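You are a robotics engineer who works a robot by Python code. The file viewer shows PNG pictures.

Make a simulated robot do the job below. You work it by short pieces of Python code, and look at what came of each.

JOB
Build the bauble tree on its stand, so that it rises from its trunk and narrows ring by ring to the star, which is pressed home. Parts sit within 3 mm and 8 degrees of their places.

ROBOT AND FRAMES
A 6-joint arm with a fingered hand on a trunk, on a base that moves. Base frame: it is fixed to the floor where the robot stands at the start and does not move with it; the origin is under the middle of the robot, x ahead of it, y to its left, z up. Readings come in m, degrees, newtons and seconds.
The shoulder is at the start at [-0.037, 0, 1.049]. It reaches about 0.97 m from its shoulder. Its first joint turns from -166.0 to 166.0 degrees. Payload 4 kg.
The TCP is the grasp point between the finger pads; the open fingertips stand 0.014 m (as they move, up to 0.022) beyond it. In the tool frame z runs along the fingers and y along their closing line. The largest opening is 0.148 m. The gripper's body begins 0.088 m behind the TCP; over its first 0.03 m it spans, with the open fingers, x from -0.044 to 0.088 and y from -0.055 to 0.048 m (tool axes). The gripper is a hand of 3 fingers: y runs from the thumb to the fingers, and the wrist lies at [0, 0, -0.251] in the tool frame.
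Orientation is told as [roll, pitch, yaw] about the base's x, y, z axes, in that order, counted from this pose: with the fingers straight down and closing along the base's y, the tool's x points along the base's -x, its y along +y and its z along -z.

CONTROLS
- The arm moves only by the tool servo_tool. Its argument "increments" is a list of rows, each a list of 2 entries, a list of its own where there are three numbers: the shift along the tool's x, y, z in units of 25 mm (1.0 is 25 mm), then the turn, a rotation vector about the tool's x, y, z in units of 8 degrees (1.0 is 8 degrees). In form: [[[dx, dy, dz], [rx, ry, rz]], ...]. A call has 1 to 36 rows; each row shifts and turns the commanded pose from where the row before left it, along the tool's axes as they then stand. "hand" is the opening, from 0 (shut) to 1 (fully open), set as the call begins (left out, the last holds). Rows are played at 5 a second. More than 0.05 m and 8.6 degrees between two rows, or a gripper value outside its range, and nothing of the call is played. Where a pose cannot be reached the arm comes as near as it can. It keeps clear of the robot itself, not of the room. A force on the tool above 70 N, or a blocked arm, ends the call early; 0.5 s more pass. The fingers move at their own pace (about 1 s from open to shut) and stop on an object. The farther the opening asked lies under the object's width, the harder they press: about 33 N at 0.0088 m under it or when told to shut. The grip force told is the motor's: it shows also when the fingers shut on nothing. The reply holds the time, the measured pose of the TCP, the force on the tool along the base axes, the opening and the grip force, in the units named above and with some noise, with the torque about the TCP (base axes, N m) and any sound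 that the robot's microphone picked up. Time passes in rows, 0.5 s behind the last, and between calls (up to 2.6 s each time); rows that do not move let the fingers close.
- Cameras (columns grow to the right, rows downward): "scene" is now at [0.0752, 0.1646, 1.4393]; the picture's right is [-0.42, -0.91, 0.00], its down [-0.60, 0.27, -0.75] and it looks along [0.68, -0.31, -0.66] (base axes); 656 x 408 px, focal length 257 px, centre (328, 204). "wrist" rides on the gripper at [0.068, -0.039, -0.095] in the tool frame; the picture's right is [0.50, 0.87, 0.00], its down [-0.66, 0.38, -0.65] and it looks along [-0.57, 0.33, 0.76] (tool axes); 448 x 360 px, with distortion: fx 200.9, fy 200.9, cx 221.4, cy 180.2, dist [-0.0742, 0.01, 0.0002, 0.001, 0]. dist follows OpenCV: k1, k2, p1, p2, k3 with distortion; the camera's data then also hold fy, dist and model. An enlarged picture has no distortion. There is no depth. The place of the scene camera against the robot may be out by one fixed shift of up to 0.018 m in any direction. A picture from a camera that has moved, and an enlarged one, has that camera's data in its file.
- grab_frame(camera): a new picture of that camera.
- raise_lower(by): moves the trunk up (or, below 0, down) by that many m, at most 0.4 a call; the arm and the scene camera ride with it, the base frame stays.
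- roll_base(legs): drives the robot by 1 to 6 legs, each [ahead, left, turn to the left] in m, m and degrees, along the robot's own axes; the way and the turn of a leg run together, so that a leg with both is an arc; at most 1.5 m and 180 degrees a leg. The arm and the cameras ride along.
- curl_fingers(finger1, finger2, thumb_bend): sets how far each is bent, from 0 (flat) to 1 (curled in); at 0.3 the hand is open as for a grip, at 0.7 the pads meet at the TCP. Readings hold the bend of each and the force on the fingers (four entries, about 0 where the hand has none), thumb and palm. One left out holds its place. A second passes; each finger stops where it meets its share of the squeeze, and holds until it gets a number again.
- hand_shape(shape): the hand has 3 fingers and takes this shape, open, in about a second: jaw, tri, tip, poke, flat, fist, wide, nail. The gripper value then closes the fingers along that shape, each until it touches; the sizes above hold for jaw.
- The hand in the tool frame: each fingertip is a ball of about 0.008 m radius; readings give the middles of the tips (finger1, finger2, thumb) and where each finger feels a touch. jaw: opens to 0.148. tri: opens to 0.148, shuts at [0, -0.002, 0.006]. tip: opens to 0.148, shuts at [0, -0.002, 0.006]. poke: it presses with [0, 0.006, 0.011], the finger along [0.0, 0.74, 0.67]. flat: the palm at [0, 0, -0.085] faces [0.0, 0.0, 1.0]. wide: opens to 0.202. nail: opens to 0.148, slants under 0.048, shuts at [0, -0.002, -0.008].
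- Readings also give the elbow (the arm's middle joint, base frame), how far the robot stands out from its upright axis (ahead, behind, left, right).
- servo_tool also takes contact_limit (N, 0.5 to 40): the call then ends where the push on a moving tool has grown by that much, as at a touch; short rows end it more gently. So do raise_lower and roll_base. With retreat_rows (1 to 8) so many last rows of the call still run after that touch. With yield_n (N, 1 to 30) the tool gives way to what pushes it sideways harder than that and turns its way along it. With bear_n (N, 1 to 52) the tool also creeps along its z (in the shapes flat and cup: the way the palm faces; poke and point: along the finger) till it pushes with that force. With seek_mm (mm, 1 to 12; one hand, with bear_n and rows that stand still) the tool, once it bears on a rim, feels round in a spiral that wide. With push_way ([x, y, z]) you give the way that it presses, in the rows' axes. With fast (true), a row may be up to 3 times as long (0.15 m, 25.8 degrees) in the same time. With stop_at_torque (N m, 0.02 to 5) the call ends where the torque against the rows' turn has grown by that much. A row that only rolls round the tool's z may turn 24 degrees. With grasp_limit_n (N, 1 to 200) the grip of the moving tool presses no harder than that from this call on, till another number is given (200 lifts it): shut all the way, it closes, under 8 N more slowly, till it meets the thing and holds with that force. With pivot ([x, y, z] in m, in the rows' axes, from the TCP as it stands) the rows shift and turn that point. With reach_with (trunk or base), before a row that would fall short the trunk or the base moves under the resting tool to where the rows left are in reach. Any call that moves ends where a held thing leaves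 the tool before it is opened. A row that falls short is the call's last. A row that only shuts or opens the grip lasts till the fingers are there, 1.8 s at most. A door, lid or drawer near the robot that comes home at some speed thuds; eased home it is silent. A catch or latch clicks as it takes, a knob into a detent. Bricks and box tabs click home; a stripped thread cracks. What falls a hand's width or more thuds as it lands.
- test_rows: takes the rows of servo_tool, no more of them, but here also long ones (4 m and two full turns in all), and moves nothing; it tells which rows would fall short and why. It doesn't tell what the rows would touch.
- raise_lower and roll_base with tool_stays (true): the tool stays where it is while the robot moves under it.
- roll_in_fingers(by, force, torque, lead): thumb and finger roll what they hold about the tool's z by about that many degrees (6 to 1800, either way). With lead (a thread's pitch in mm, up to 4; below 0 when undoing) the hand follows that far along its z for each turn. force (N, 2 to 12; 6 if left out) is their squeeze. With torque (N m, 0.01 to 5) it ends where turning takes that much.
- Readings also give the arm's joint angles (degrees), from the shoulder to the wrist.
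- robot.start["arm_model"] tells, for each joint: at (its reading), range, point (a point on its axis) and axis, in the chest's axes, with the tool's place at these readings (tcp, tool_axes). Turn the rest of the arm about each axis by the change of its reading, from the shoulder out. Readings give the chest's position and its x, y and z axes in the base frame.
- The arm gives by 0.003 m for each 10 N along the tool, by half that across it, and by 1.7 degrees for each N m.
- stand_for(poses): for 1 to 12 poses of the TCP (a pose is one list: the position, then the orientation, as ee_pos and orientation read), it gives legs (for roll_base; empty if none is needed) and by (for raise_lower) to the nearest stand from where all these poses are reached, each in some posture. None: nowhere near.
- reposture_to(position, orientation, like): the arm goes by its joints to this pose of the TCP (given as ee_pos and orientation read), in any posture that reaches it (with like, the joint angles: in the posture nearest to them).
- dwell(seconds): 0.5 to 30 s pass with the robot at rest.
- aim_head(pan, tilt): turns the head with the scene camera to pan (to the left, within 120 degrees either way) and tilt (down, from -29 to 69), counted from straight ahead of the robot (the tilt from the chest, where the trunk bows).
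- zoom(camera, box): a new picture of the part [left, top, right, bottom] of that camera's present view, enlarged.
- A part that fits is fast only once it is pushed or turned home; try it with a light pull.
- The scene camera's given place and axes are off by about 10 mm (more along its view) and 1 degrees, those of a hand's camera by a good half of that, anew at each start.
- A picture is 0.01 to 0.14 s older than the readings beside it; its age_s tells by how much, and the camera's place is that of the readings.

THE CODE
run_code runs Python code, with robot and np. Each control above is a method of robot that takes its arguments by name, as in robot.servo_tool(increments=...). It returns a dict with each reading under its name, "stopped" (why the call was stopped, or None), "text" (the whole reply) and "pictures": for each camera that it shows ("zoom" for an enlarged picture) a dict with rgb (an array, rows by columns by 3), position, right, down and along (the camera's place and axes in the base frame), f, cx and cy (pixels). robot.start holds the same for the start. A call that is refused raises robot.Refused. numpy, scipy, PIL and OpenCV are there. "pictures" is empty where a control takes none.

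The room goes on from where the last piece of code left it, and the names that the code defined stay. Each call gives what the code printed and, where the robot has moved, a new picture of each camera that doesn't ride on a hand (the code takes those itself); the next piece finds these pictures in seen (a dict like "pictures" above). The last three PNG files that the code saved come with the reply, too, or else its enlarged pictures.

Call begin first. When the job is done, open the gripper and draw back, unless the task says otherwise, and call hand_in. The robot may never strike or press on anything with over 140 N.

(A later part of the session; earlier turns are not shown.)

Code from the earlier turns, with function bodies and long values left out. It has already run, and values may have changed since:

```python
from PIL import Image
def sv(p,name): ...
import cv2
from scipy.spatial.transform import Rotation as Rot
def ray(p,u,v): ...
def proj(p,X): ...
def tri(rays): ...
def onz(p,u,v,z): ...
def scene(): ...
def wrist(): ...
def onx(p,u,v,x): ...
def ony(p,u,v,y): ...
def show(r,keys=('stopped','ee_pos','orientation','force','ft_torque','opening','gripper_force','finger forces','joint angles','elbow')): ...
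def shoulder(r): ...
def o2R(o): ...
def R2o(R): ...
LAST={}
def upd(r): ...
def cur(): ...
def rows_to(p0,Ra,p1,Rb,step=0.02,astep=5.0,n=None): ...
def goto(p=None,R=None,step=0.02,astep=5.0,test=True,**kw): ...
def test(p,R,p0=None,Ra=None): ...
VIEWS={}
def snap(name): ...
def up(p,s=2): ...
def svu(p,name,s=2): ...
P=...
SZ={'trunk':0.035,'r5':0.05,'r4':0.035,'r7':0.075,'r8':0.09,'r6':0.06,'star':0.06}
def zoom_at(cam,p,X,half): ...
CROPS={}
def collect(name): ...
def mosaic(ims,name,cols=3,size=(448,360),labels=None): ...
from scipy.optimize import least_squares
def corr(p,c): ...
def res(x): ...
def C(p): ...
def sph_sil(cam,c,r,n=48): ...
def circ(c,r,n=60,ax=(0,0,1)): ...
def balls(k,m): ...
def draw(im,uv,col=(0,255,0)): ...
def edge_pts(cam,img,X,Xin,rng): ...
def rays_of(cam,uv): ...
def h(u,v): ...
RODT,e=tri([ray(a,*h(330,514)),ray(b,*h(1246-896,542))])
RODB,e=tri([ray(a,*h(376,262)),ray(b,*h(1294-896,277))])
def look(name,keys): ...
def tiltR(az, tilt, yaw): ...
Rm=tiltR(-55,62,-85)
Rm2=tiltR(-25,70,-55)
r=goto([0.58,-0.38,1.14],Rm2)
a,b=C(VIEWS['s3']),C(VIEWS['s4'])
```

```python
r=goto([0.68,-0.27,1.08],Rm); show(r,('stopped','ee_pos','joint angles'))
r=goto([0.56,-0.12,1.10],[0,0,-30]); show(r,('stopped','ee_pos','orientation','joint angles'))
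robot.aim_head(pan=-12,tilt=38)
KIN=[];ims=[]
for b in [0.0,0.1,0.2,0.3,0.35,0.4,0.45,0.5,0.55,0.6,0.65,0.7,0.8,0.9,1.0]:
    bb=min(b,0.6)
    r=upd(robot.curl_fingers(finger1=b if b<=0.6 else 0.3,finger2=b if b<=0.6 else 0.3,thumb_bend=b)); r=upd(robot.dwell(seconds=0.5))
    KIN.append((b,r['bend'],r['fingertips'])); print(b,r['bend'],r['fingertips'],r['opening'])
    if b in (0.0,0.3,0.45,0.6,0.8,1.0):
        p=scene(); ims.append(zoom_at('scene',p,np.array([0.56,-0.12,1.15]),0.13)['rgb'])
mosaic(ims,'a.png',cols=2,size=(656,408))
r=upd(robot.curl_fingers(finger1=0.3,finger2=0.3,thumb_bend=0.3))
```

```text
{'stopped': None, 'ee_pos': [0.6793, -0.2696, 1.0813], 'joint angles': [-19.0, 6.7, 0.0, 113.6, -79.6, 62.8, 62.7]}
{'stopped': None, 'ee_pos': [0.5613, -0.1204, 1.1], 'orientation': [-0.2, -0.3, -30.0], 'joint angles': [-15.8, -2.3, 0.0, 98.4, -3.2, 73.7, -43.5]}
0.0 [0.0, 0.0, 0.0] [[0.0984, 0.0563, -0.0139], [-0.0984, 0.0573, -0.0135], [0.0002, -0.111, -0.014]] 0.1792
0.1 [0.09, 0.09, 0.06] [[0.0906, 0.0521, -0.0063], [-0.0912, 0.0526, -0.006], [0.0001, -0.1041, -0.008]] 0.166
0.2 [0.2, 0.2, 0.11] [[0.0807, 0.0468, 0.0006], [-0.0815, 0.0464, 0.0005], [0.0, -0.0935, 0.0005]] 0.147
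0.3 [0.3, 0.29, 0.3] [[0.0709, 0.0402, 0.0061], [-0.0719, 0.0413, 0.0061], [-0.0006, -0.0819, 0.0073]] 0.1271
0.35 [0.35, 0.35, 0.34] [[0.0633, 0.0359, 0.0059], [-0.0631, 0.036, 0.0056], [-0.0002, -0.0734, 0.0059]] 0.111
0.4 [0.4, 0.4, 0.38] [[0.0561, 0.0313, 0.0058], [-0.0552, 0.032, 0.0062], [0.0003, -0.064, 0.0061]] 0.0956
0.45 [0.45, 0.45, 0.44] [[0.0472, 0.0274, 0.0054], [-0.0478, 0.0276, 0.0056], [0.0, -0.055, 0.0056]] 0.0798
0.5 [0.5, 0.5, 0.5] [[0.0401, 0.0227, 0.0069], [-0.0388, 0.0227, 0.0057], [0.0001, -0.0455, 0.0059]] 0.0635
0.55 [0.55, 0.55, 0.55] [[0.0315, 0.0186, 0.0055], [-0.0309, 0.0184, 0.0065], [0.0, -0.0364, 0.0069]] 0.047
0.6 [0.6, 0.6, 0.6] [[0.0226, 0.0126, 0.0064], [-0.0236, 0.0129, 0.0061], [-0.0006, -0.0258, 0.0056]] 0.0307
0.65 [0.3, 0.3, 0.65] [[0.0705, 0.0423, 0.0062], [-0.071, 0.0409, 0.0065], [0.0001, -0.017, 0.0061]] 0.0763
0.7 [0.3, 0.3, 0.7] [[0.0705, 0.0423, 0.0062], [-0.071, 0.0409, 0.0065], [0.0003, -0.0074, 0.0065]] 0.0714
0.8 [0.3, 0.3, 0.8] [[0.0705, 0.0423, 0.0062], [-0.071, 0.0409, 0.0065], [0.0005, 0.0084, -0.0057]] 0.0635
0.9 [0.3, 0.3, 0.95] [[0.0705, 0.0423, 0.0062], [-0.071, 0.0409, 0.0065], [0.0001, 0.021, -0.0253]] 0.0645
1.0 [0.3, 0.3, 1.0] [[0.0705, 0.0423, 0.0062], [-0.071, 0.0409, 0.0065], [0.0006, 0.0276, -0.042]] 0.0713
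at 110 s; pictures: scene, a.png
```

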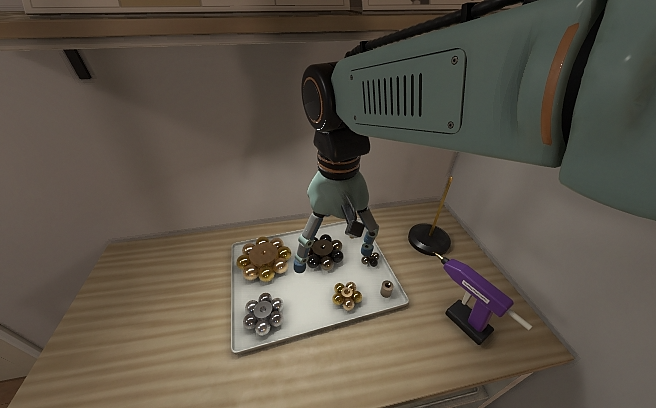

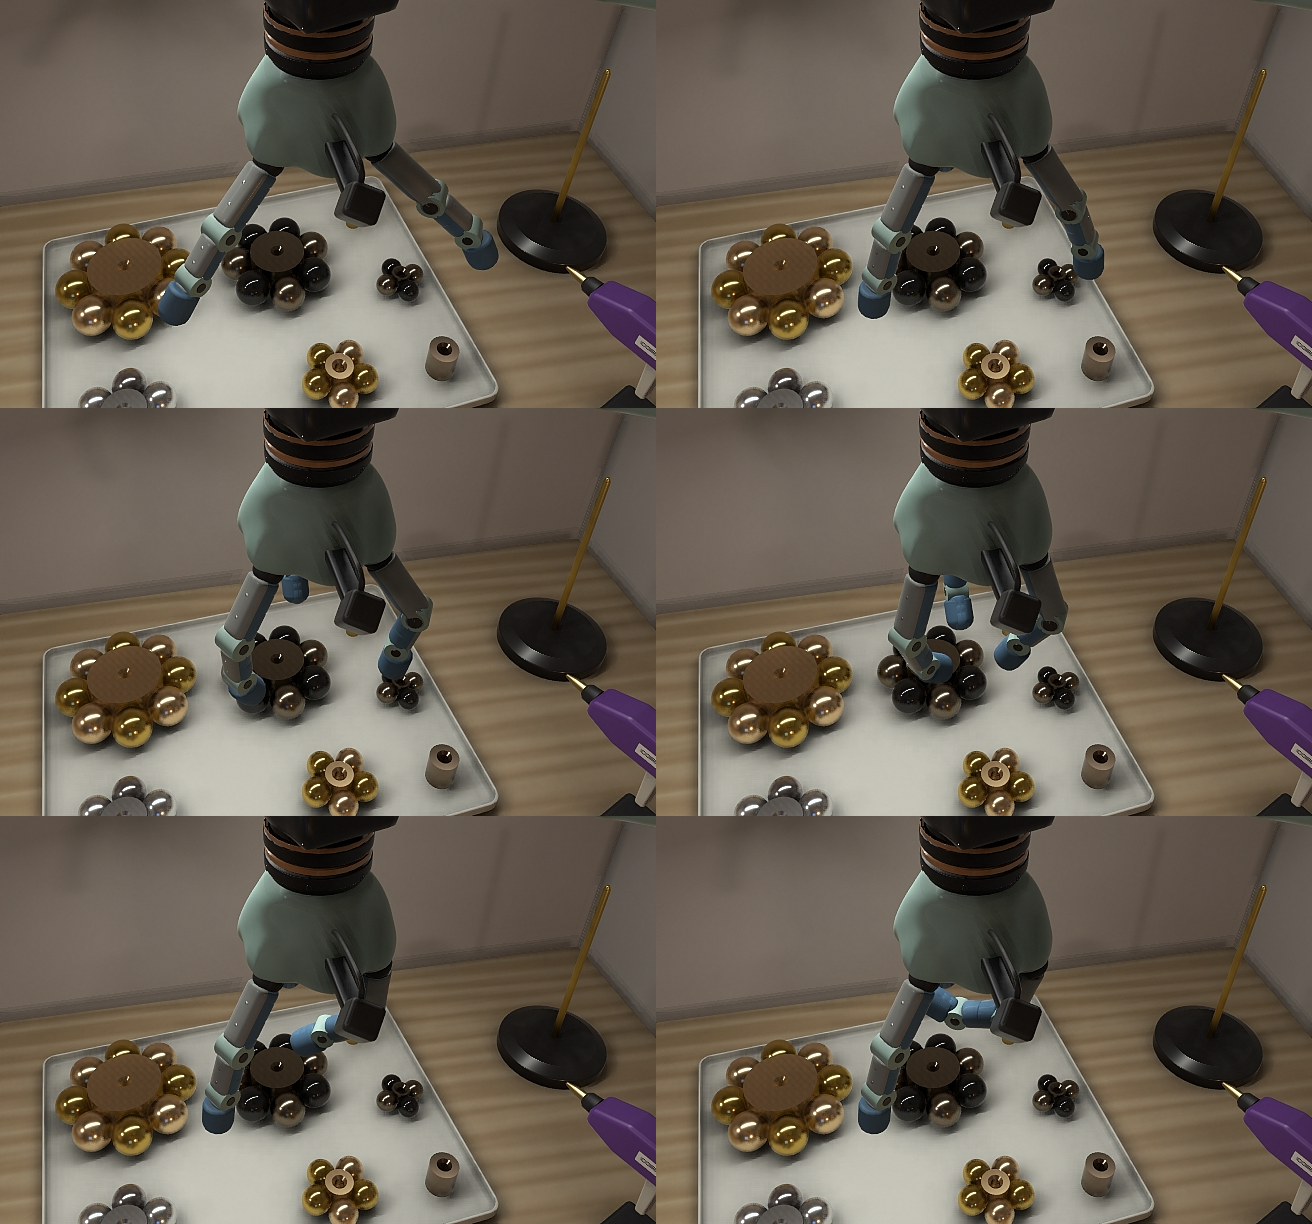

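```python
r=goto([0.58,-0.28,1.095],[0,0,-30]); show(r,('stopped','ee_pos','orientation','joint angles','elbow'))
r=upd(robot.raise_lower(by=-0.06,tool_stays=True)); show(r,('stopped','ee_pos','orientation','joint angles','elbow','chest position'))
robot.aim_head(pan=-30,tilt=20); p=scene(); print(p['position'])
pp,RR=cur(); Wc=pp-0.251*RR[:,2]
z=zoom_at('scene',p,Wc,0.10); im=z['rgb'].astype(np.uint8).copy()
for rad in (0.04,0.06): draw(im,proj(z,sph_sil(z,Wc,rad)))
draw(im,proj(z,Wc),(255,0,0)); Image.fromarray(cv2.resize(im,None,fx=1.5,fy=1.5)).save('a.png')
```

```text
{'stopped': None, 'ee_pos': [0.5794, -0.2803, 1.093], 'orientation': [0.3, 0.1, -30.1], 'joint angles': [9.4, -0.6, 0.0, 97.2, 2.1, 73.1, -69.7], 'elbow': [0.2413, -0.2239, 1.4076]}
{'stopped': None, 'ee_pos': [0.5791, -0.28, 1.0933], 'orientation': [0.2, 0.0, -30.1], 'joint angles': [9.8, -2.9, 0.0, 89.2, 2.2, 82.2, -69.7], 'elbow': [0.2415, -0.2219, 1.3535], 'chest position': [0.1131, -0.2197, 0.9936]}
[ 0.271  -0.0713  1.4225]
at 116 s; pictures: scene, a.png
```

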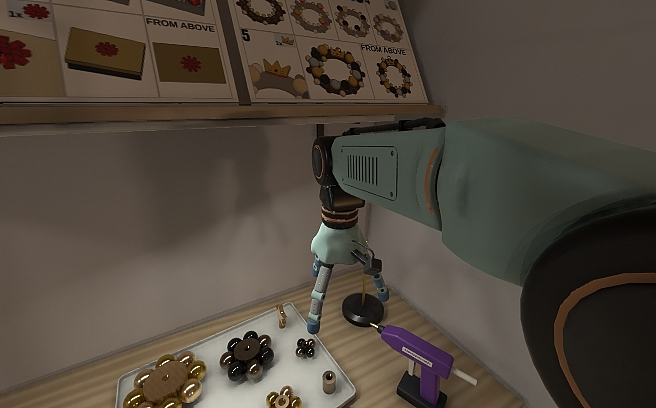

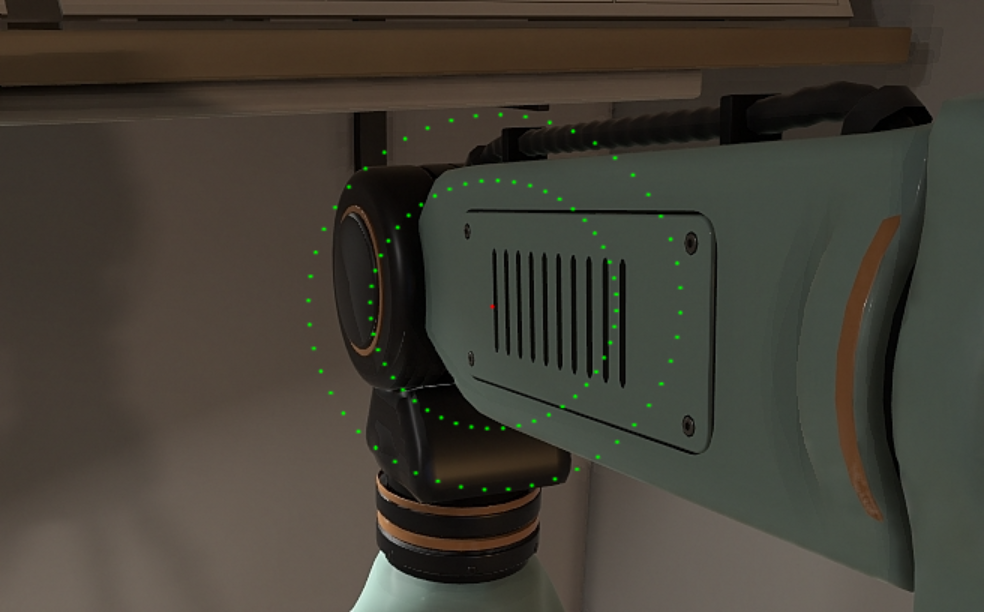

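```python
def toolcam(p,r=None):
    pp,RR=cur(); q=dict(C(p)); q['position']=RR.T@(q['position']-pp)
    for k in('right','down','along'): q[k]=RR.T@q[k]
    return q
goto([0.52,-0.1,1.08],[0,0,-30])
FP={};ims=[]
for b in [0.15,0.25,0.35,0.45,0.55,0.62]:
    r=upd(robot.curl_fingers(finger1=b,finger2=b,thumb_bend=b)); r=upd(robot.dwell(seconds=0.7))
    q=toolcam(wrist()); FP[b]=(q,np.array(r['fingertips'])); im=q['rgb'].astype(np.uint8).copy()
    for t in r['fingertips']: draw(im,proj(q,sph_sil(q,np.array(t),0.008,24)))
    ims.append(im)
mosaic(ims,'a.png',labels=list(FP)); print(q['position'],q['along'])
r=upd(robot.curl_fingers(finger1=0.3,finger2=0.3,thumb_bend=0.3))
```

```text
[ 0.0637 -0.0407 -0.0918] [-0.5608  0.3263  0.7609]
at 129 s; pictures: scene, a.png
```

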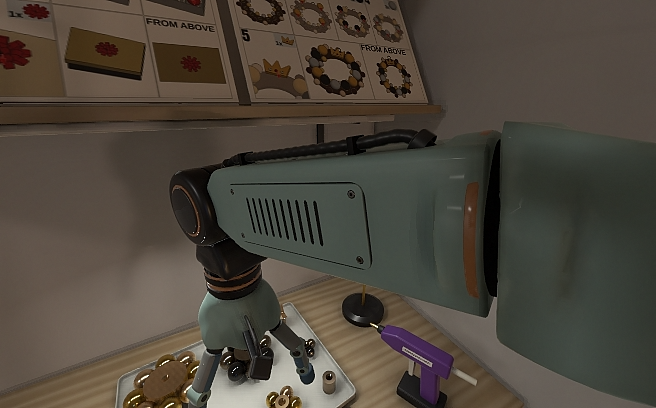

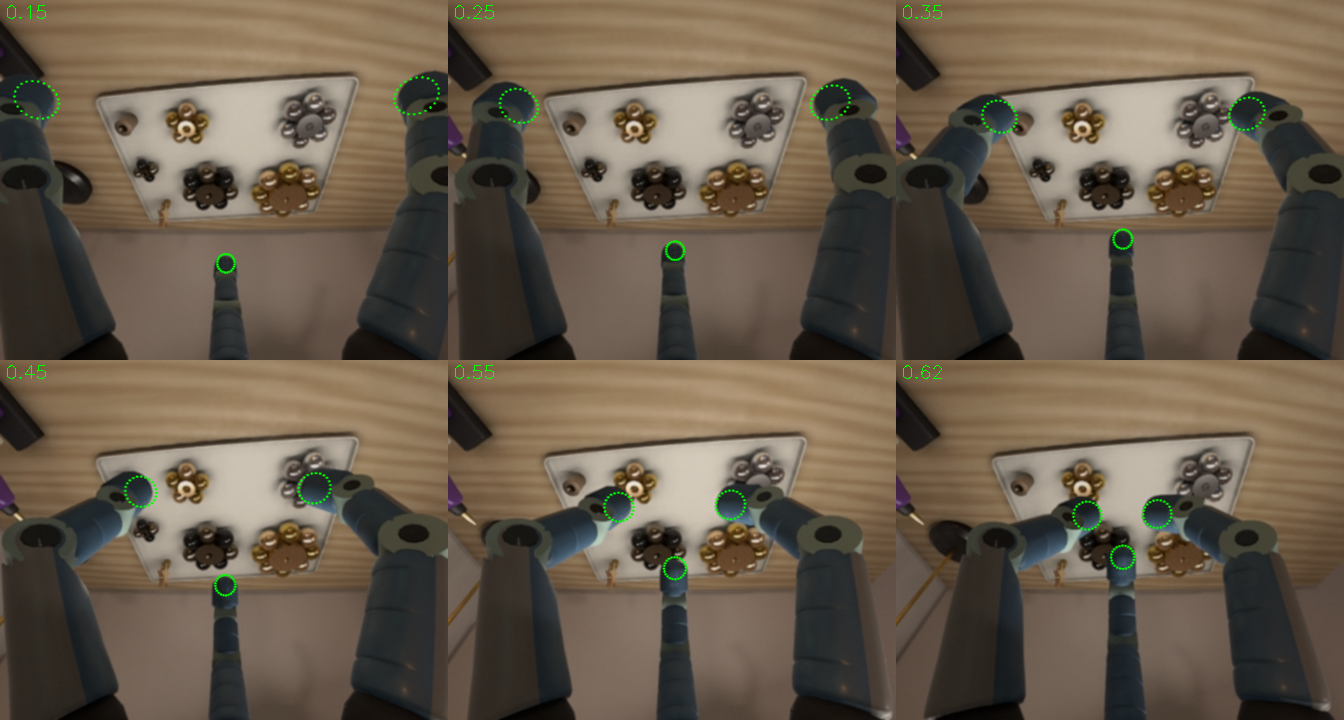

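```python
nrm=np.array([0.5,-0.866,0]);rad=np.array([0.866,0.5,0])
JT={}
for b,pip,dip in [(0.25,(427,174),(409,109)),(0.35,(428,174),(383,112)),(0.45,(413,173),(352,124)),(0.55,(380,174),(316,136)),(0.62,(350,177),(290,146))]:
    q,t=FP[b]; out=[]
    for uv in (pip,dip):
        o,d=ray(q,*uv); X=o+d*(0.011-o@nrm)/(d@nrm); out.append((X@rad,X[2]))
    out.append((t[0]@rad,t[0][2])); out=np.array(out); JT[b]=out
    print(b,out.ravel(),'angles',np.degrees(np.arctan2(*(out[1]-out[0]))),np.degrees(np.arctan2(*(out[2]-out[1]))))
# gun nozzle from two wrist views
print('nozzle',tri([ray(C(VIEWS['s1']),*h(211,231)),ray(C(VIEWS['v3']),1054-896,302),ray(C(VIEWS['s3']),*h(100,0))][:2]))
# touch the tray floor with the three tips nearly shut
r=upd(robot.curl_fingers(finger1=0.6,finger2=0.6,thumb_bend=0.6))
goto([0.60,-0.055,0.93],[0,0,-30]); goto([0.60,-0.055,0.853],[0,0,-30])
r=goto([0.60,-0.055,0.828],step=0.001,contact_limit=3); print(r['text'])
r=upd(robot.dwell(seconds=1)); show(r); pp,RR=cur(); print(pp+np.array(r['fingertips'])@RR.T)
goto([0.60,-0.055,0.93])
```

```text
0.25 [ 0.0674 -0.0526  0.0818 -0.024   0.087   0.0027] angles 26.766631708257638 10.942464287231642
0.35 [ 0.0676 -0.0528  0.0754 -0.0193  0.0729  0.0049] angles 13.11349092097435 -5.8939401310294635
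0.45 [ 0.0651 -0.0508  0.0639 -0.0182  0.0544  0.0064] angles -2.0103838970920656 -21.00954965346197
0.55 [ 0.0582 -0.0468  0.05   -0.0153  0.0358  0.0063] angles -14.620381651030685 -33.3183847265999
0.62 [ 0.0507 -0.0435  0.0386 -0.014   0.0231  0.0058] angles -22.319758522283607 -37.937579835320285
nozzle (array([ 0.6019, -0.3805,  0.9483]), [0.0009346360829720531, 0.000934636082971847])
STOP stopped in row 17: the force on the tool changed by as much as was asked; the commanded pose now lies on the row's line, as far along as the tool got []
time_s: 138.1
ee_pos: [0.6005, -0.0548, 0.8402]
orientation: [0.3, -0.3, -29.7]
force: [-0.6, 0.0, 1.6]
ft_torque: [0.03, -0.03, -0.01]
opening: 0.0306
gripper_force: 0.6
shape: fingers
bend: [0.6, 0.6, 0.6]
finger forces: [0.0, 1.2, 0.1, 0.1, 0.1, 0.0]
fingertips: [[0.0226, 0.0127, 0.0055], [-0.0229, 0.0126, 0.0056], [-0.0006, -0.026, 0.0061]]
touch: [-, [-0.0219, 0.0128, 0.016], -]
joint angles: [-21.0, 17.0, 0.0, 105.8, -5.8, 46.1, -35.6]
elbow: [0.3426, -0.1656, 1.3021]
joints allow a turn about the tool's z of: [200.0, -130.0]
trunk travel left (down, up): [-0.137, 0.179]
robot x, y, heading: [0.1804, -0.2184, -0.1]
stands out: [0.487, 0.317, 0.369, 0.26]
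chest position: [0.1131, -0.2197, 0.9936]
chest axes: [[0.9797, 0.0017, -0.2006], [-0.0017, 1.0, 0.0], [0.2006, 0.0003, 0.9797]]
head pan, tilt: [-30.0, 20.0]
stopped in row 17: the force on the tool changed by as much as was asked; the commanded pose now lies on the row's line, as far along as the tool got
{'stopped': None, 'ee_pos': [0.6004, -0.0548, 0.8399], 'orientation': [0.2, -0.2, -29.7], 'force': [0.1, 0.4, -0.2], 'ft_torque': [0.03, 0.0, 0.01], 'opening': 0.0307, 'gripper_force': 0.3, 'finger forces': [0.1, 0.0, 0.0, 0.0, 0.2, 0.0], 'joint angles': [-20.9, 17.1, 0.0, 105.8, -5.7, 46.2, -35.6], 'elbow': [0.3447, -0.1679, 1.3]}
[[ 0.5871 -0.0326  0.8344]
 [ 0.6266 -0.0552  0.8344]
 [ 0.5881 -0.0777  0.8337]]
at 140 s; pictures: scene
```

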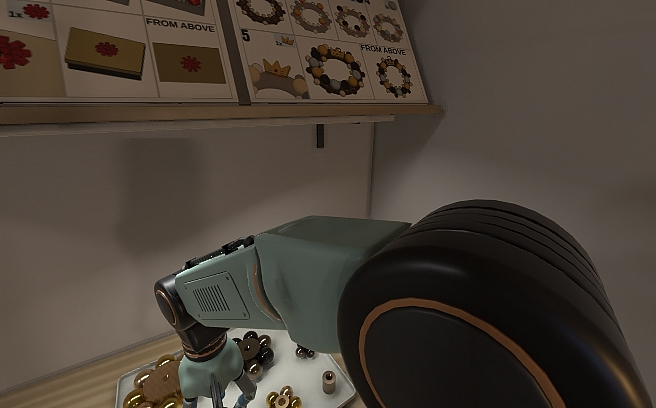

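```python
Z0=0.824
def bend_r(r):
    if r<=0.082: return 0.3+(0.082-r)/0.186
    return float(np.interp(r,[0.082,0.0935,0.1045,0.113],[0.3,0.2,0.1,0.0]))
def curl(f1=None,f2=None,th=None):
    kw={k:float(v) for k,v in (('finger1',f1),('finger2',f2),('thumb_bend',th)) if v is not None}
    return upd(robot.curl_fingers(**kw))
def settle(p,R,n=2,tol=0.0004,**kw):
    for i in range(n):
        upd(robot.dwell(seconds=0.5)); p0,Ra=cur(); Rb=o2R(R) if np.ndim(R)==1 else R
        if np.linalg.norm(p0-p)<tol and np.degrees(Rot.from_matrix(Ra.T@Rb).magnitude())<0.3: break
        goto(p,Rb,**kw)
    return upd(robot.dwell(seconds=0.5))
def line(r,key):
    return [l for l in r['text'].split('\n') if l.startswith(key)]
def st(r=None):
    r=r or LAST
    print('p',r['ee_pos'],'o',r['orientation'],'F',r['force'],'T',r['ft_torque'],'ff',r['finger forces'][:3],'gf',r['gripper_force'],'tips',r['fingertips'],line(r,'touch'),r['stopped'] or '')
    for l in r['text'].split('\n'):
        if any(w in l.lower() for w in ('sound','click','thud','heard','reach','micro')): print('  >>',l)
Rg=o2R([0,-35,0]); gt=np.array([0,-0.0157,0.006])
G=np.array([P['trunk'][0],P['trunk'][1],Z0+0.022])
pg=G-Rg@gt
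curl(0.676,0.676,bend_r(0.052))
goto([0.60,-0.1,0.97]); r=goto(pg+[0,0.004,0.06],Rg,grasp_limit_n=12); settle(pg+[0,0.004,0.06],Rg); st(); print(LAST['joint angles'])
r=goto(pg+[0,0.004,0.035],Rg); upd(robot.dwell(seconds=0.5))
p=C(wrist()); z=C(zoom_at('wrist',p,P['trunk'],0.05)); im=z['rgb'].astype(np.uint8).copy()
draw(im,proj(z,circ(P['trunk'],0.0148))); draw(im,proj(z,circ([*P['trunk'][:2],Z0],0.0148)),(255,0,0))
mosaic([p['rgb'],im],'a.png',cols=2)
robot.aim_head(pan=-30,tilt=50)
```

```text
p [0.5917, -0.2504, 0.9107] o [0.1, -35.2, 0.1] F [-0.2, 0.5, -0.2] T [-0.02, -0.03, 0.03] ff [0.0, 0.0, 0.0] gf 0.1 tips [[0.0118, 0.0068, 0.0062], [-0.0126, 0.0057, 0.0062], [0.0, -0.0524, 0.0056]] [] 
[6.9, -8.4, 0.0, 137.7, 50.9, 6.6, -145.6]
at 151 s; pictures: scene, a.png
```

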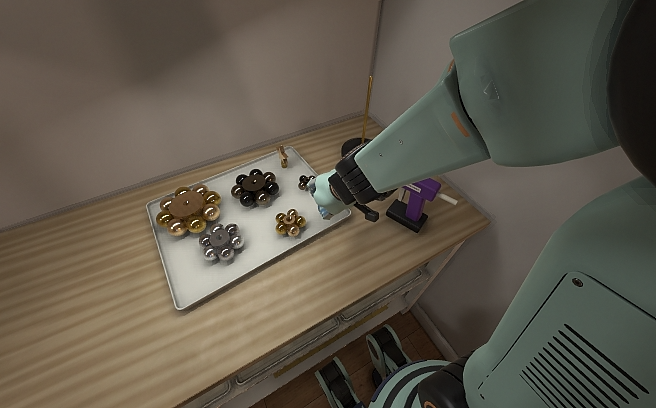

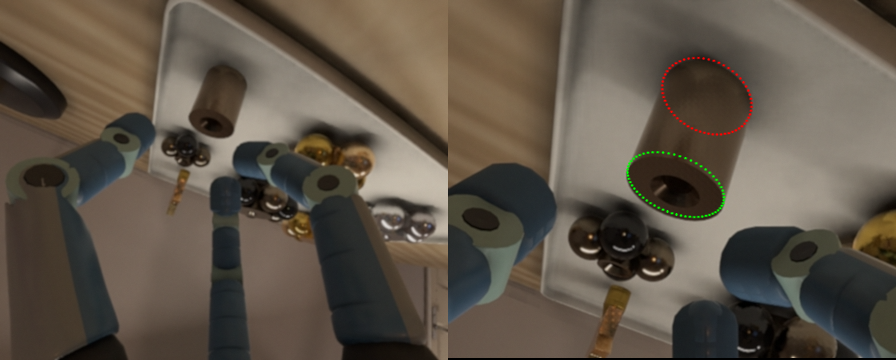

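```python
AM=robot.start['arm_model']; AT=np.array(AM['at']);AP=np.array(AM['point']);AX=np.array(AM['axis']);RNG=np.array(AM['range'])
IDX=[0,1,3,4,5,6]
def fk(q,chest=None):
    cp,ca=(np.array(LAST['chest position']),np.array(LAST['chest axes']).T) if chest is None else chest
    R=np.eye(3);t=np.zeros(3);pts=[]
    for i in IDX:
        pts.append(cp+ca@(R@AP[i]+t))
        Ri=Rot.from_rotvec(AX[i]/np.linalg.norm(AX[i])*np.radians(q[i]-AT[i])).as_matrix()
        t=t+R@(AP[i]-Ri@AP[i]);R=R@Ri
    return cp+ca@(R@np.array(AM['tcp'])+t), ca@R@np.array(AM['tool_axes']).T, pts
def ik(p,R,q0=None,chest=None):
    q0=np.array(LAST['joint angles'] if q0 is None else q0,float)
    def f(x):
        q=q0.copy();q[IDX]=x;a,b,_=fk(q,chest)
        return np.concatenate([(a-p)*1000,Rot.from_matrix(b@R.T).as_rotvec()*200,(x-q0[IDX])*1e-3])
    s=least_squares(f,q0[IDX]); q=q0.copy();q[IDX]=s.x
    return q,np.linalg.norm(s.fun[:6])
def plan(wps,n=6,chest=None,q0=None):
    p0,Ra=cur();q=np.array(LAST['joint angles'] if q0 is None else q0)
    for p1,Rb in wps:
        Rb=o2R(Rb) if np.ndim(Rb)==1 else Rb; p1=np.array(p1,float); rv=Rot.from_matrix(Ra.T@Rb).as_rotvec(); m5=999;lim=False
        for i in range(1,n+1):
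            q,e=ik(p0+(p1-p0)*i/n,Ra@Rot.from_rotvec(rv*i/n).as_matrix(),q,chest); m5=min(m5,abs(q[5])); lim|=bool(np.any((q[IDX]<RNG[IDX,0])|(q[IDX]>RNG[IDX,1])))
        pts=fk(q,chest)[2]
        print(p1.round(3),'q',q[IDX].round(0),'err %.1f'%e,'min|q5| %.0f'%m5,'LIMIT' if lim else '','elbow',pts[2].round(3),'wrist',pts[4].round(3))
        p0,Ra=p1,Rb
print(LAST['joint angles'],fk(LAST['joint angles'])[0],LAST['ee_pos'])
for yaw in (0,-25,-35):
    Rg=o2R([0,-35,yaw]);pg=G-Rg@gt; Rp=o2R([0,-35,-55])
    plan([(pg+[0,0,0.035],Rg),(pg,Rg),(pg+[0,0,0.2],Rg),([0.75,-0.46,1.10],Rp),([0.75,-0.46,0.87],Rp)])
```

```text
[6.5, -5.3, 0.0, 138.5, 74.3, 4.7, -168.9] [ 0.5906 -0.2513  0.888 ] [0.5913, -0.2508, 0.8879]
[ 0.591 -0.254  0.886] q [   7.   -5.  139.   96.    5. -191.] err 0.0 min|q5| 4 LIMIT elbow [ 0.223 -0.22   1.355] wrist [ 0.447 -0.254  1.091]
[ 0.591 -0.254  0.851] q [   7.    0.  141.  146.    9. -241.] err 0.0 min|q5| 5 LIMIT elbow [ 0.257 -0.224  1.346] wrist [ 0.447 -0.254  1.056]
[ 0.591 -0.254  1.051] q [   8.  -21.  124.   11.   32. -105.] err 0.0 min|q5| 5 LIMIT elbow [ 0.12  -0.206  1.363] wrist [ 0.447 -0.254  1.256]
[ 0.75 -0.46  1.1 ] q [ 15.  14.  73. -23.  57. -41.] err 0.0 min|q5| 32  elbow [ 0.332 -0.252  1.311] wrist [ 0.668 -0.342  1.305]
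[ 0.75 -0.46  0.87] q [ 14.  25.  94. -43.  30. -14.] err 0.0 min|q5| 30  elbow [ 0.389 -0.265  1.268] wrist [ 0.668 -0.342  1.075]
[ 0.598 -0.254  0.886] q [  -5.   -3.  136.  102.  -18. -168.] err 0.0 min|q5| 1 LIMIT elbow [ 0.238 -0.218  1.351] wrist [ 0.468 -0.194  1.091]
[ 0.598 -0.254  0.851] q [  -5.    2.  137.   81.  -18. -146.] err 0.0 min|q5| 17  elbow [ 0.27  -0.215  1.342] wrist [ 0.468 -0.194  1.056]
[ 0.598 -0.254  1.051] q [  -6.  -18.  121.  150.  -38. -221.] err 0.0 min|q5| 18 LIMIT elbow [ 0.139 -0.227  1.364] wrist [ 0.468 -0.194  1.256]
[ 0.75 -0.46  1.1 ] q [  15.   14.   73.  157.  -57. -221.] err 0.0 min|q5| 39 LIMIT elbow [ 0.332 -0.252  1.311] wrist [ 0.667 -0.342  1.305]
[ 0.75 -0.46  0.87] q [  14.   25.   94.  137.  -30. -194.] err 0.0 min|q5| 30 LIMIT elbow [ 0.389 -0.265  1.268] wrist [ 0.667 -0.342  1.075]
[ 0.601 -0.255  0.886] q [  -8.   -0.  133.  109.  -26. -164.] err 0.0 min|q5| 1 LIMIT elbow [ 0.252 -0.214  1.348] wrist [ 0.483 -0.173  1.091]
[ 0.601 -0.255  0.851] q [  -8.    4.  134.   95.  -25. -149.] err 0.0 min|q5| 25  elbow [ 0.281 -0.21   1.337] wrist [ 0.483 -0.173  1.056]
[ 0.601 -0.255  1.051] q [  -9.  -15.  118.  143.  -45. -204.] err 0.0 min|q5| 26 LIMIT elbow [ 0.157 -0.23   1.363] wrist [ 0.483 -0.173  1.256]
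[ 0.75 -0.46  1.1 ] q [  15.   14.   73.  157.  -57. -221.] err 0.0 min|q5| 45 LIMIT elbow [ 0.332 -0.252  1.311] wrist [ 0.667 -0.342  1.305]
[ 0.75 -0.46  0.87] q [  14.   25.   94.  137.  -30. -194.] err 0.0 min|q5| 30 LIMIT elbow [ 0.389 -0.265  1.268] wrist [ 0.667 -0.342  1.075]
at 151 s; pictures: none, as the robot has not moved
```

```python
Rg=o2R([0,-35,-30]);pg=G-Rg@gt; side=Rg[:,1]
p0,Ra=cur()
plan([(p0+[0,0,0.12],Ra),(pg+[0,0,0.16],Rg),(pg+[0,0,0.035],Rg),(pg,Rg)])
goto(p0+[0,0,0.12],step=0.01); goto(pg+[0,0,0.16],Rg); print(LAST['joint angles'])
goto(pg+0.005*side+[0,0,0.035],Rg); settle(pg+0.005*side+[0,0,0.035],Rg); st(); print(LAST['joint angles'])
def peek(k,half=0.05,r=0.0148):
    p=C(wrist()); z=C(zoom_at('wrist',p,P[k],half)); im=z['rgb'].astype(np.uint8).copy()
    draw(im,proj(z,circ(P[k],r))); draw(im,proj(z,circ([*P[k][:2],Z0],r)),(255,0,0))
    mosaic([p['rgb'],im],'a.png',cols=2)
r=goto(pg+0.005*side,Rg,step=0.003,contact_limit=3); settle(pg+0.005*side,Rg); st(); peek('trunk')
```

```text
[ 0.591 -0.251  1.008] q [   7.  -18.  128.   11.   25. -105.] err 0.0 min|q5| 7  elbow [ 0.138 -0.21   1.364] wrist [ 0.45  -0.25   1.215]
[ 0.599 -0.255  1.011] q [ -7. -14. 124. -39.  36. -25.] err 0.0 min|q5| 24  elbow [ 0.163 -0.227  1.363] wrist [ 0.475 -0.183  1.216]
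[ 0.599 -0.255  0.886] q [ -7.  -2. 134. -75.  22.  14.] err 0.0 min|q5| 22  elbow [ 0.245 -0.216  1.35 ] wrist [ 0.475 -0.183  1.091]
[ 0.599 -0.255  0.851] q [ -7.   3. 136. -91.  21.  32.] err 0.0 min|q5| 21  elbow [ 0.275 -0.212  1.34 ] wrist [ 0.475 -0.183  1.056]
[-7.1, -14.2, 0.0, 124.3, -39.2, 35.2, -25.4]
p [0.5998, -0.2512, 0.8848] o [0.0, -35.2, -30.4] F [0.0, -0.8, -0.4] T [0.0, 0.0, -0.01] ff [0.1, 0.0, 0.0] gf 0.1 tips [[0.0118, 0.0068, 0.0062], [-0.0126, 0.0057, 0.0062], [0.0, -0.0524, 0.0056]] [] 
[-7.7, -1.2, 0.0, 134.3, -75.5, 22.8, 16.0]
p [0.6017, -0.2517, 0.8513] o [-0.5, -34.7, -29.9] F [0.5, -0.9, 0.6] T [0.0, 0.02, -0.03] ff [0.1, 0.1, 0.0] gf 0.1 tips [[0.0118, 0.0068, 0.0062], [-0.0126, 0.0057, 0.0062], [0.0, -0.0524, 0.0056]] []
at 165 s; pictures: scene, a.png
```

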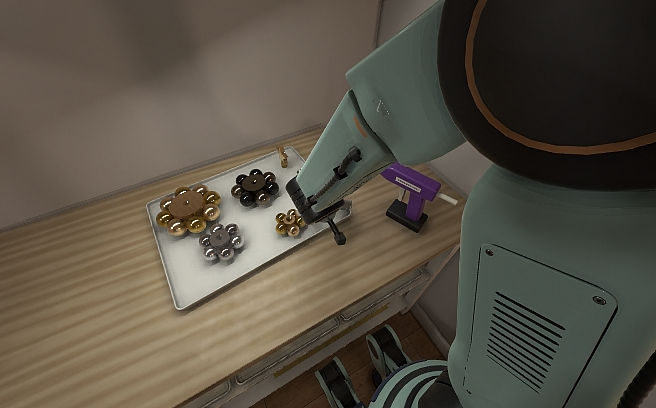

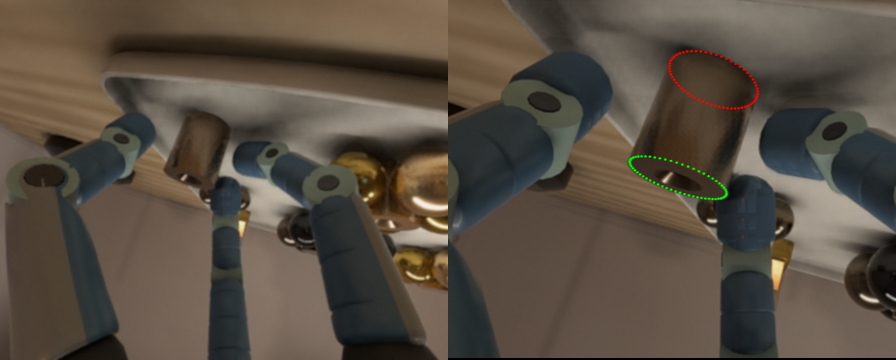

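```python
goto(pg+0.0005*side,Rg,step=0.002); upd(robot.dwell(seconds=0.5)); st()
for rr in (0.044,0.040,0.037):
    curl(th=bend_r(rr)); st()
peek('trunk')
```

```text
p [0.5997, -0.2521, 0.8508] o [0.1, -35.1, -30.3] F [0.9, -0.1, 0.2] T [-0.04, -0.01, 0.0] ff [0.0, 0.1, 0.0] gf 0.1 tips [[0.0118, 0.0068, 0.0062], [-0.0126, 0.0057, 0.0062], [0.0, -0.0524, 0.0056]] [] 
p [0.5997, -0.2521, 0.8508] o [0.1, -35.1, -30.3] F [-0.1, 0.1, -0.3] T [-0.02, -0.02, 0.0] ff [0.0, 0.0, 0.1] gf 0.1 tips [[0.0118, 0.0068, 0.0062], [-0.0126, 0.0057, 0.0062], [0.0, -0.0449, 0.006]] [] 
p [0.5997, -0.2521, 0.8508] o [0.1, -35.1, -30.3] F [-0.4, -0.6, 0.2] T [0.0, -0.03, -0.01] ff [0.0, 0.0, 0.0] gf 0.0 tips [[0.0118, 0.0068, 0.0062], [-0.0126, 0.0057, 0.0062], [0.0005, -0.0411, 0.0056]] [] 
p [0.5997, -0.2521, 0.8508] o [0.1, -35.1, -30.3] F [1.0, -0.1, -0.3] T [-0.01, 0.0, -0.03] ff [0.0, 0.0, 0.1] gf 0.2 tips [[0.0118, 0.0068, 0.0062], [-0.0126, 0.0057, 0.0062], [-0.0002, -0.0385, 0.0058]] []
at 169 s; pictures: scene, a.png
```

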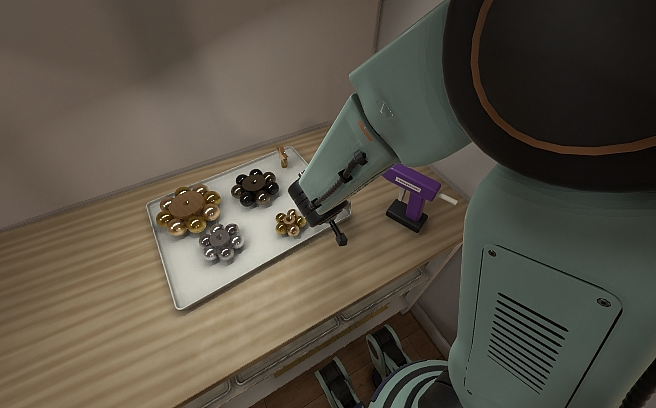

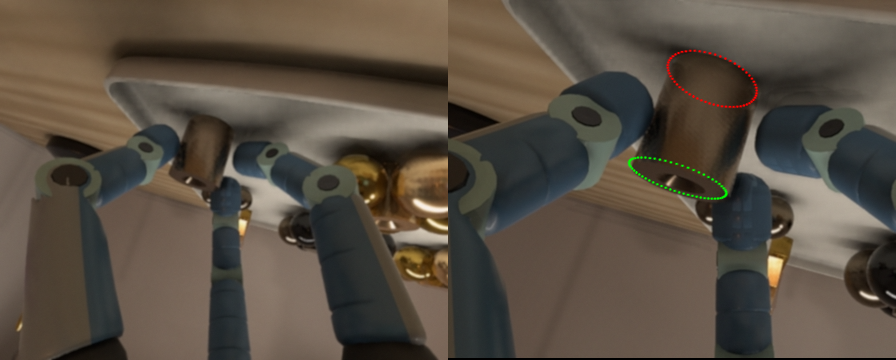

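```python
print(pg)
curl(th=bend_r(0.042))
for i in range(2):
    goto(pg+0.0005*side); upd(robot.dwell(seconds=0.5)); st()
    if np.linalg.norm(cur()[0]-pg-0.0005*side)<0.0007: break
for rr in (0.038,0.035,0.032):
    curl(th=bend_r(rr)); st()
peek('trunk')
```

```text
[ 0.5995 -0.2547  0.8509]
p [0.6003, -0.2547, 0.8506] o [0.1, -35.1, -30.3] F [-0.1, 0.8, 0.5] T [0.04, -0.02, 0.03] ff [0.0, 0.0, 0.0] gf 0.1 tips [[0.0118, 0.0068, 0.0062], [-0.0126, 0.0057, 0.0062], [-0.0002, -0.0428, 0.0058]] [] 
p [0.6005, -0.2545, 0.8505] o [0.1, -35.1, -30.3] F [0.5, 0.0, -0.2] T [-0.01, 0.01, -0.01] ff [0.0, 0.0, 0.0] gf 0.1 tips [[0.0118, 0.0068, 0.0062], [-0.0126, 0.0057, 0.0062], [-0.0002, -0.0428, 0.0058]] [] 
p [0.6005, -0.2545, 0.8505] o [0.1, -35.1, -30.3] F [-0.6, 0.7, 0.2] T [0.01, 0.01, 0.01] ff [0.1, 0.0, 0.0] gf 0.0 tips [[0.0118, 0.0068, 0.0062], [-0.0126, 0.0057, 0.0062], [-0.0004, -0.0409, 0.0057]] [] 
p [0.6004, -0.2545, 0.8505] o [0.1, -35.1, -30.3] F [-0.9, 0.0, -0.3] T [0.02, -0.05, -0.02] ff [0.0, 0.1, 0.0] gf 0.1 tips [[0.0118, 0.0068, 0.0062], [-0.0126, 0.0057, 0.0062], [-0.0005, -0.0363, 0.0067]] [] 
p [0.6005, -0.2545, 0.8505] o [0.1, -35.1, -30.3] F [-0.2, -0.2, 0.7] T [-0.01, -0.01, 0.01] ff [1.1, 0.2, 0.0] gf 1.0 tips [[0.0124, 0.0079, 0.0052], [-0.0126, 0.0057, 0.0062], [-0.0011, -0.0331, 0.0057]] ['touch: [[0.0088, 0.0019, 0.007], -, [-0.0001, -0.0257, 0.0049]]']
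at 175 s; pictures: scene, a.png
```

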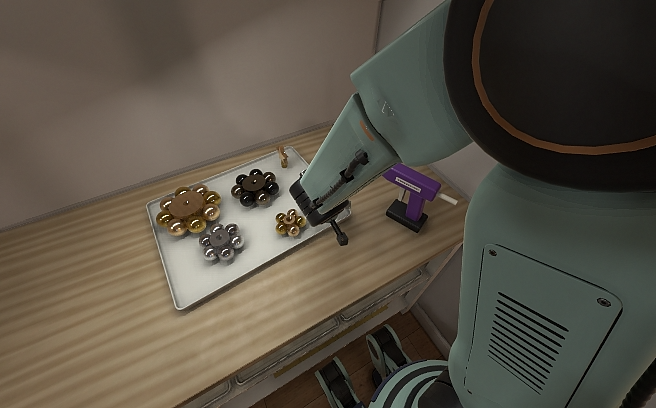

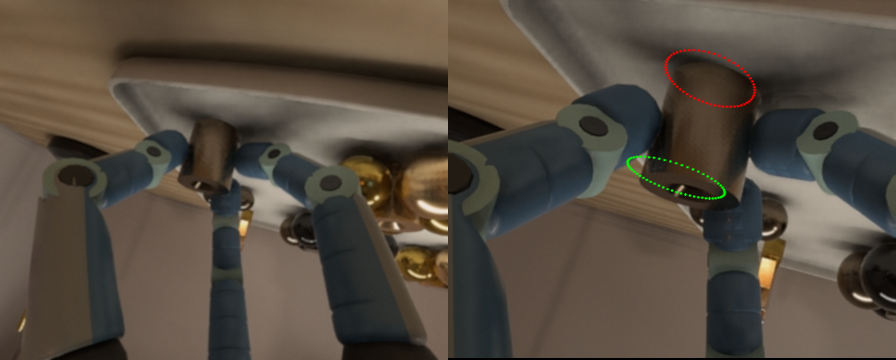

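```python
curl(f2=0.70); st()
curl(f1=0.69,f2=0.715,th=bend_r(0.029)); st()
peek('trunk')
```

```text
p [0.6004, -0.2545, 0.8504] o [0.1, -35.1, -30.3] F [-0.7, -0.3, 0.1] T [0.01, -0.01, 0.01] ff [0.0, 0.2, 0.0] gf 0.6 tips [[0.0107, 0.0064, 0.0057], [-0.0108, 0.0051, 0.0084], [-0.0001, -0.0323, 0.0063]] [] 
p [0.6003, -0.2545, 0.8505] o [0.1, -35.2, -30.2] F [0.0, -0.3, -0.7] T [0.04, 0.01, -0.03] ff [4.6, 5.9, 0.0] gf 10.0 tips [[0.0078, 0.0066, 0.007], [-0.0068, 0.0045, 0.006], [-0.0006, -0.0314, 0.0065]] ['touch: [[0.0056, 0.0013, 0.0096], [-0.0068, 0.001, 0.0102], [-0.0016, -0.0251, 0.0075]]']
at 178 s; pictures: scene, a.png
```

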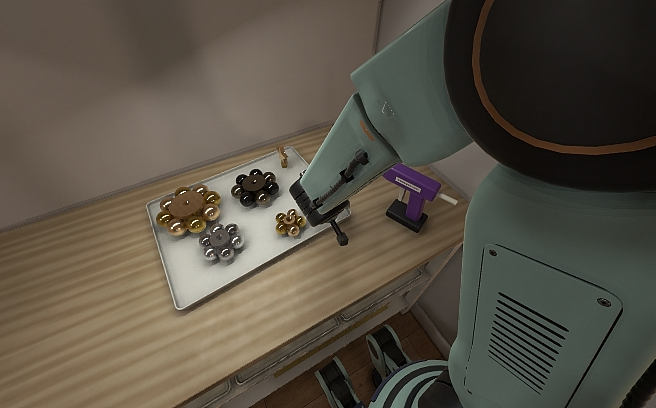

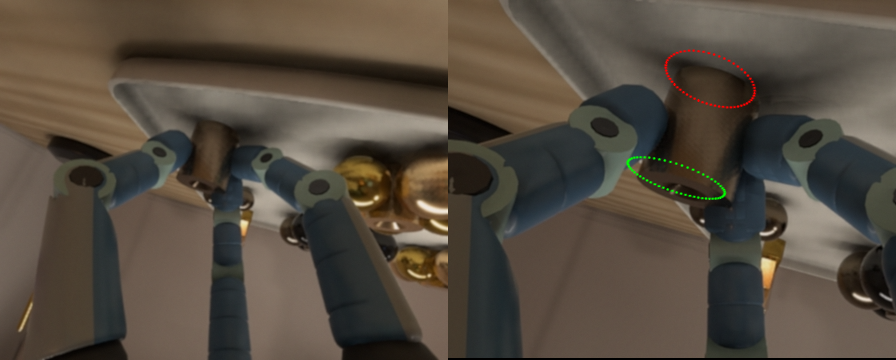

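```python
p0,Ra=cur()
goto(p0+[0,0,0.02],step=0.005); st()
goto(p0+[0,0,0.15],step=0.015); upd(robot.dwell(seconds=1)); st(); print(LAST['joint angles'])
def inhand(Xt,half):
    upd(robot.dwell(seconds=0.5))
    p=wrist(); pp,RR=cur(); z=zoom_at('wrist',C(p),pp+RR@np.array(Xt),half); return toolcam(z)
def big(q,pts=(),s=2.5,gain=1.0):
    im=cv2.resize(np.clip(q['rgb']*gain,0,255).astype(np.uint8),None,fx=s,fy=s,interpolation=cv2.INTER_CUBIC)
    for X,col in pts: draw(im,(proj(q,X)+0.5)*s-0.5,col)
    return im
q1=inhand([0,-0.012,0.008],0.03)
Image.fromarray(big(q1,gain=1.6)).save('a.png')
```

```text
p [0.6006, -0.254, 0.8713] o [0.1, -35.3, -30.4] F [0.6, 0.1, -0.8] T [0.01, 0.0, 0.01] ff [4.4, 6.2, 0.0] gf 9.9 tips [[0.0078, 0.0066, 0.007], [-0.0071, 0.0052, 0.0052], [-0.0006, -0.0314, 0.0065]] ['touch: [[0.0057, 0.0021, 0.01], [-0.0073, 0.0012, 0.0092], [-0.0016, -0.0256, 0.0064]]'] 
p [0.5998, -0.2557, 0.999] o [0.1, -35.3, -30.4] F [-0.3, 0.6, -0.2] T [-0.03, -0.03, -0.01] ff [4.5, 6.6, 0.1] gf 10.2 tips [[0.0078, 0.0066, 0.007], [-0.0071, 0.0052, 0.0052], [-0.0006, -0.0314, 0.0065]] ['touch: [[0.0055, 0.0021, 0.0096], [-0.007, 0.0008, 0.0099], [-0.0014, -0.0248, 0.0076]]'] 
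[-7.3, -13.4, 0.0, 125.5, -41.4, 34.0, -22.5]
at 183 s; pictures: scene, a.png
```

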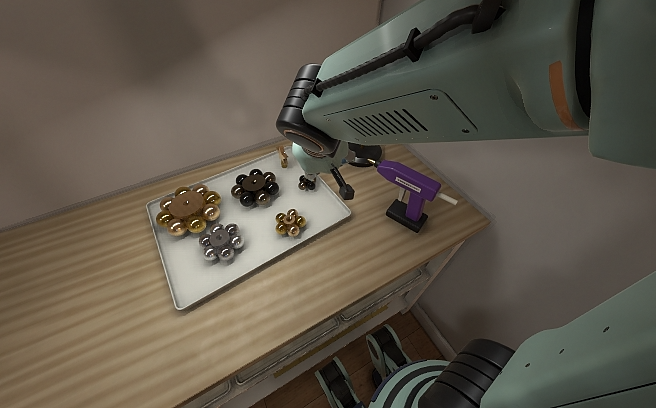

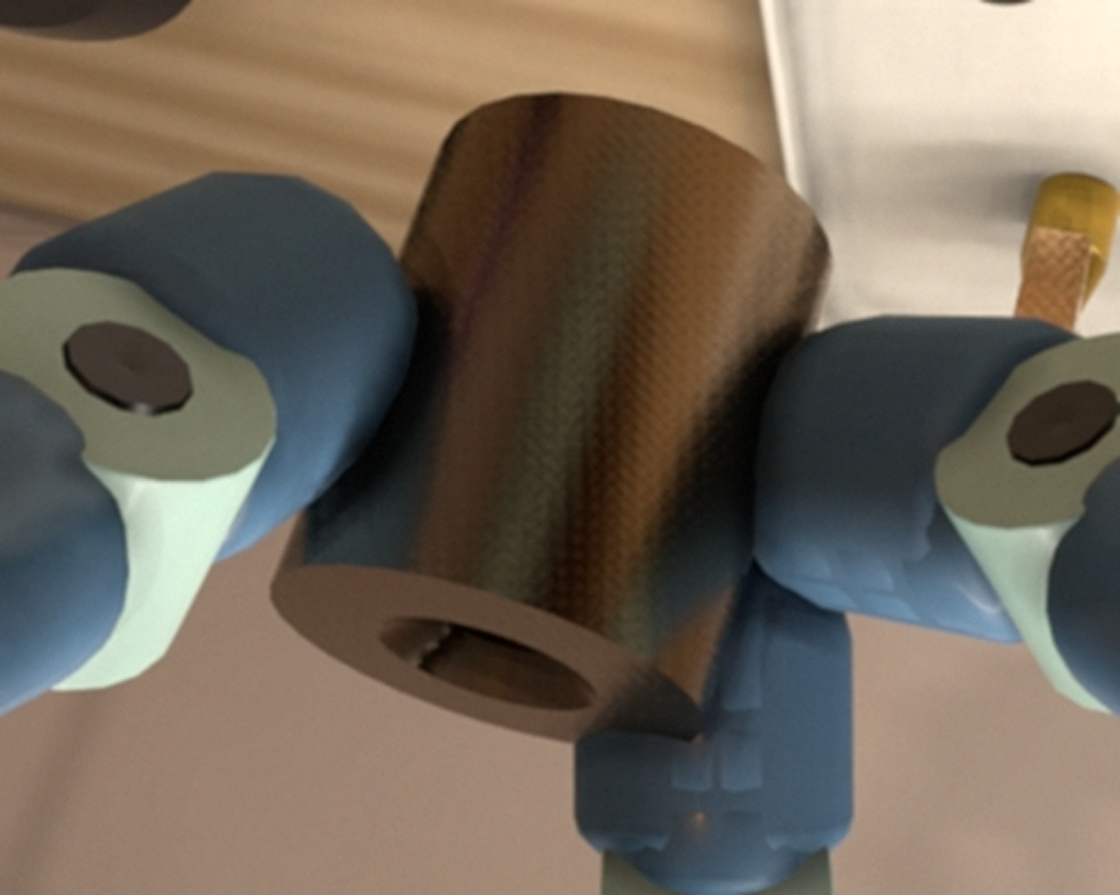

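```python
def unb(pts,s=2.5): return (np.array(pts,float)+0.5)/s-0.5
def axis_of(a0,t):
    a0=np.array(a0,float);a0/=np.linalg.norm(a0);e1=np.cross(a0,[0,1,0]);e1/=np.linalg.norm(e1);e2=np.cross(a0,e1)
    a=a0+t[0]*e1+t[1]*e2; return a/np.linalg.norm(a)
def circ_res(q,uv,c,a,r):
    # image distance (as mm at the circle) from picked points to the projected circle
    U=proj(q,circ(c,r,720,a)); d=np.linalg.norm(uv[:,None]-U[None],axis=2); j=d.argmin(1)
    t=U[(j+1)%720]-U[j-1]; t/=np.linalg.norm(t,axis=1)[:,None]; e=uv-U[j]
    return (e[:,0]*t[:,1]-e[:,1]*t[:,0])*((c-q['position'])@q['along'])/q['f']*1000
def sil_res(q,uv,c,a,r):
    D=rays_of(q,uv); n=np.cross(D,a); n/=np.linalg.norm(n,axis=1)[:,None]
    return (np.abs(n@(c-q['position']))-r)*1000
top=unb([(272,590),(300,568),(360,565),(440,578),(520,601),(600,636),(660,672),(695,705),(570,741),(480,720),(400,690),(320,645),(282,615)])
bot=unb([(460,120),(500,100),(560,94),(620,100),(680,119),(740,150),(790,190),(825,235)])
sil=unb([(445,145),(402,255),(300,515),(280,565),(828,280),(812,330),(745,580),(705,700)])
ch=unb([(380,637),(420,619),(490,633),(560,663),(597,695),(560,709),(490,698),(420,670)])
a0=Rg.T@[0,0,1]
for RT in (0.0145,0.015):
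    def f(x):
        c=x[:3];a=axis_of(a0,x[3:5])
        return np.concatenate([circ_res(q1,top,c+a*x[5],a,RT),circ_res(q1,bot,c,a,RT),sil_res(q1,sil,c,a,RT),circ_res(q1,ch,c+a*x[5],a,x[6])])
    s=least_squares(f,np.r_[gt-0.022*a0,0,0,0.035,0.0074],x_scale=[1e-3]*3+[0.02]*2+[1e-3]*2,diff_step=None)
    cb=s.x[:3];ax=axis_of(a0,s.x[3:5]); print(RT,'bottom',cb,'axis',ax,'h',s.x[5:],'rms',s.fun.std(),'tilt',np.degrees(np.arccos(ax@a0)))
    for t in ([0.0055,0.0021,0.0096],[-0.007,0.0008,0.0099],[-0.0014,-0.025,0.0072]): print('  touch radial',np.linalg.norm(np.cross(t-cb,ax)),'h',(t-cb)@ax)
print(a0,gt-0.022*a0)
```

```text
0.0145 bottom [ 0.0101 -0.0122  0.0233] axis [-0.5511 -0.0124 -0.8343] h [0.0344 0.0074] rms 0.08702178980218989 tilt 1.708063207643091
  touch radial 0.014932068938753764 h 0.01375380989997536
  touch radial 0.01493284783227826 h 0.02040881118470056
  touch radial 0.012581659868613369 h 0.019895941927798966
0.015 bottom [ 0.0083 -0.0112  0.0272] axis [-0.5511 -0.0124 -0.8343] h [0.0355 0.0077] rms 0.09002254117281247 tilt 1.7080632060282133
  touch radial 0.015398145834217253 h 0.01602876249561138
  touch radial 0.012700197516876692 h 0.022683763780585946
  touch radial 0.013838456015492032 h 0.022170894523194002
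[-0.5736 -0.     -0.8192] [ 0.0126 -0.0157  0.024 ]
at 183 s; pictures: none, as the robot has not moved
```

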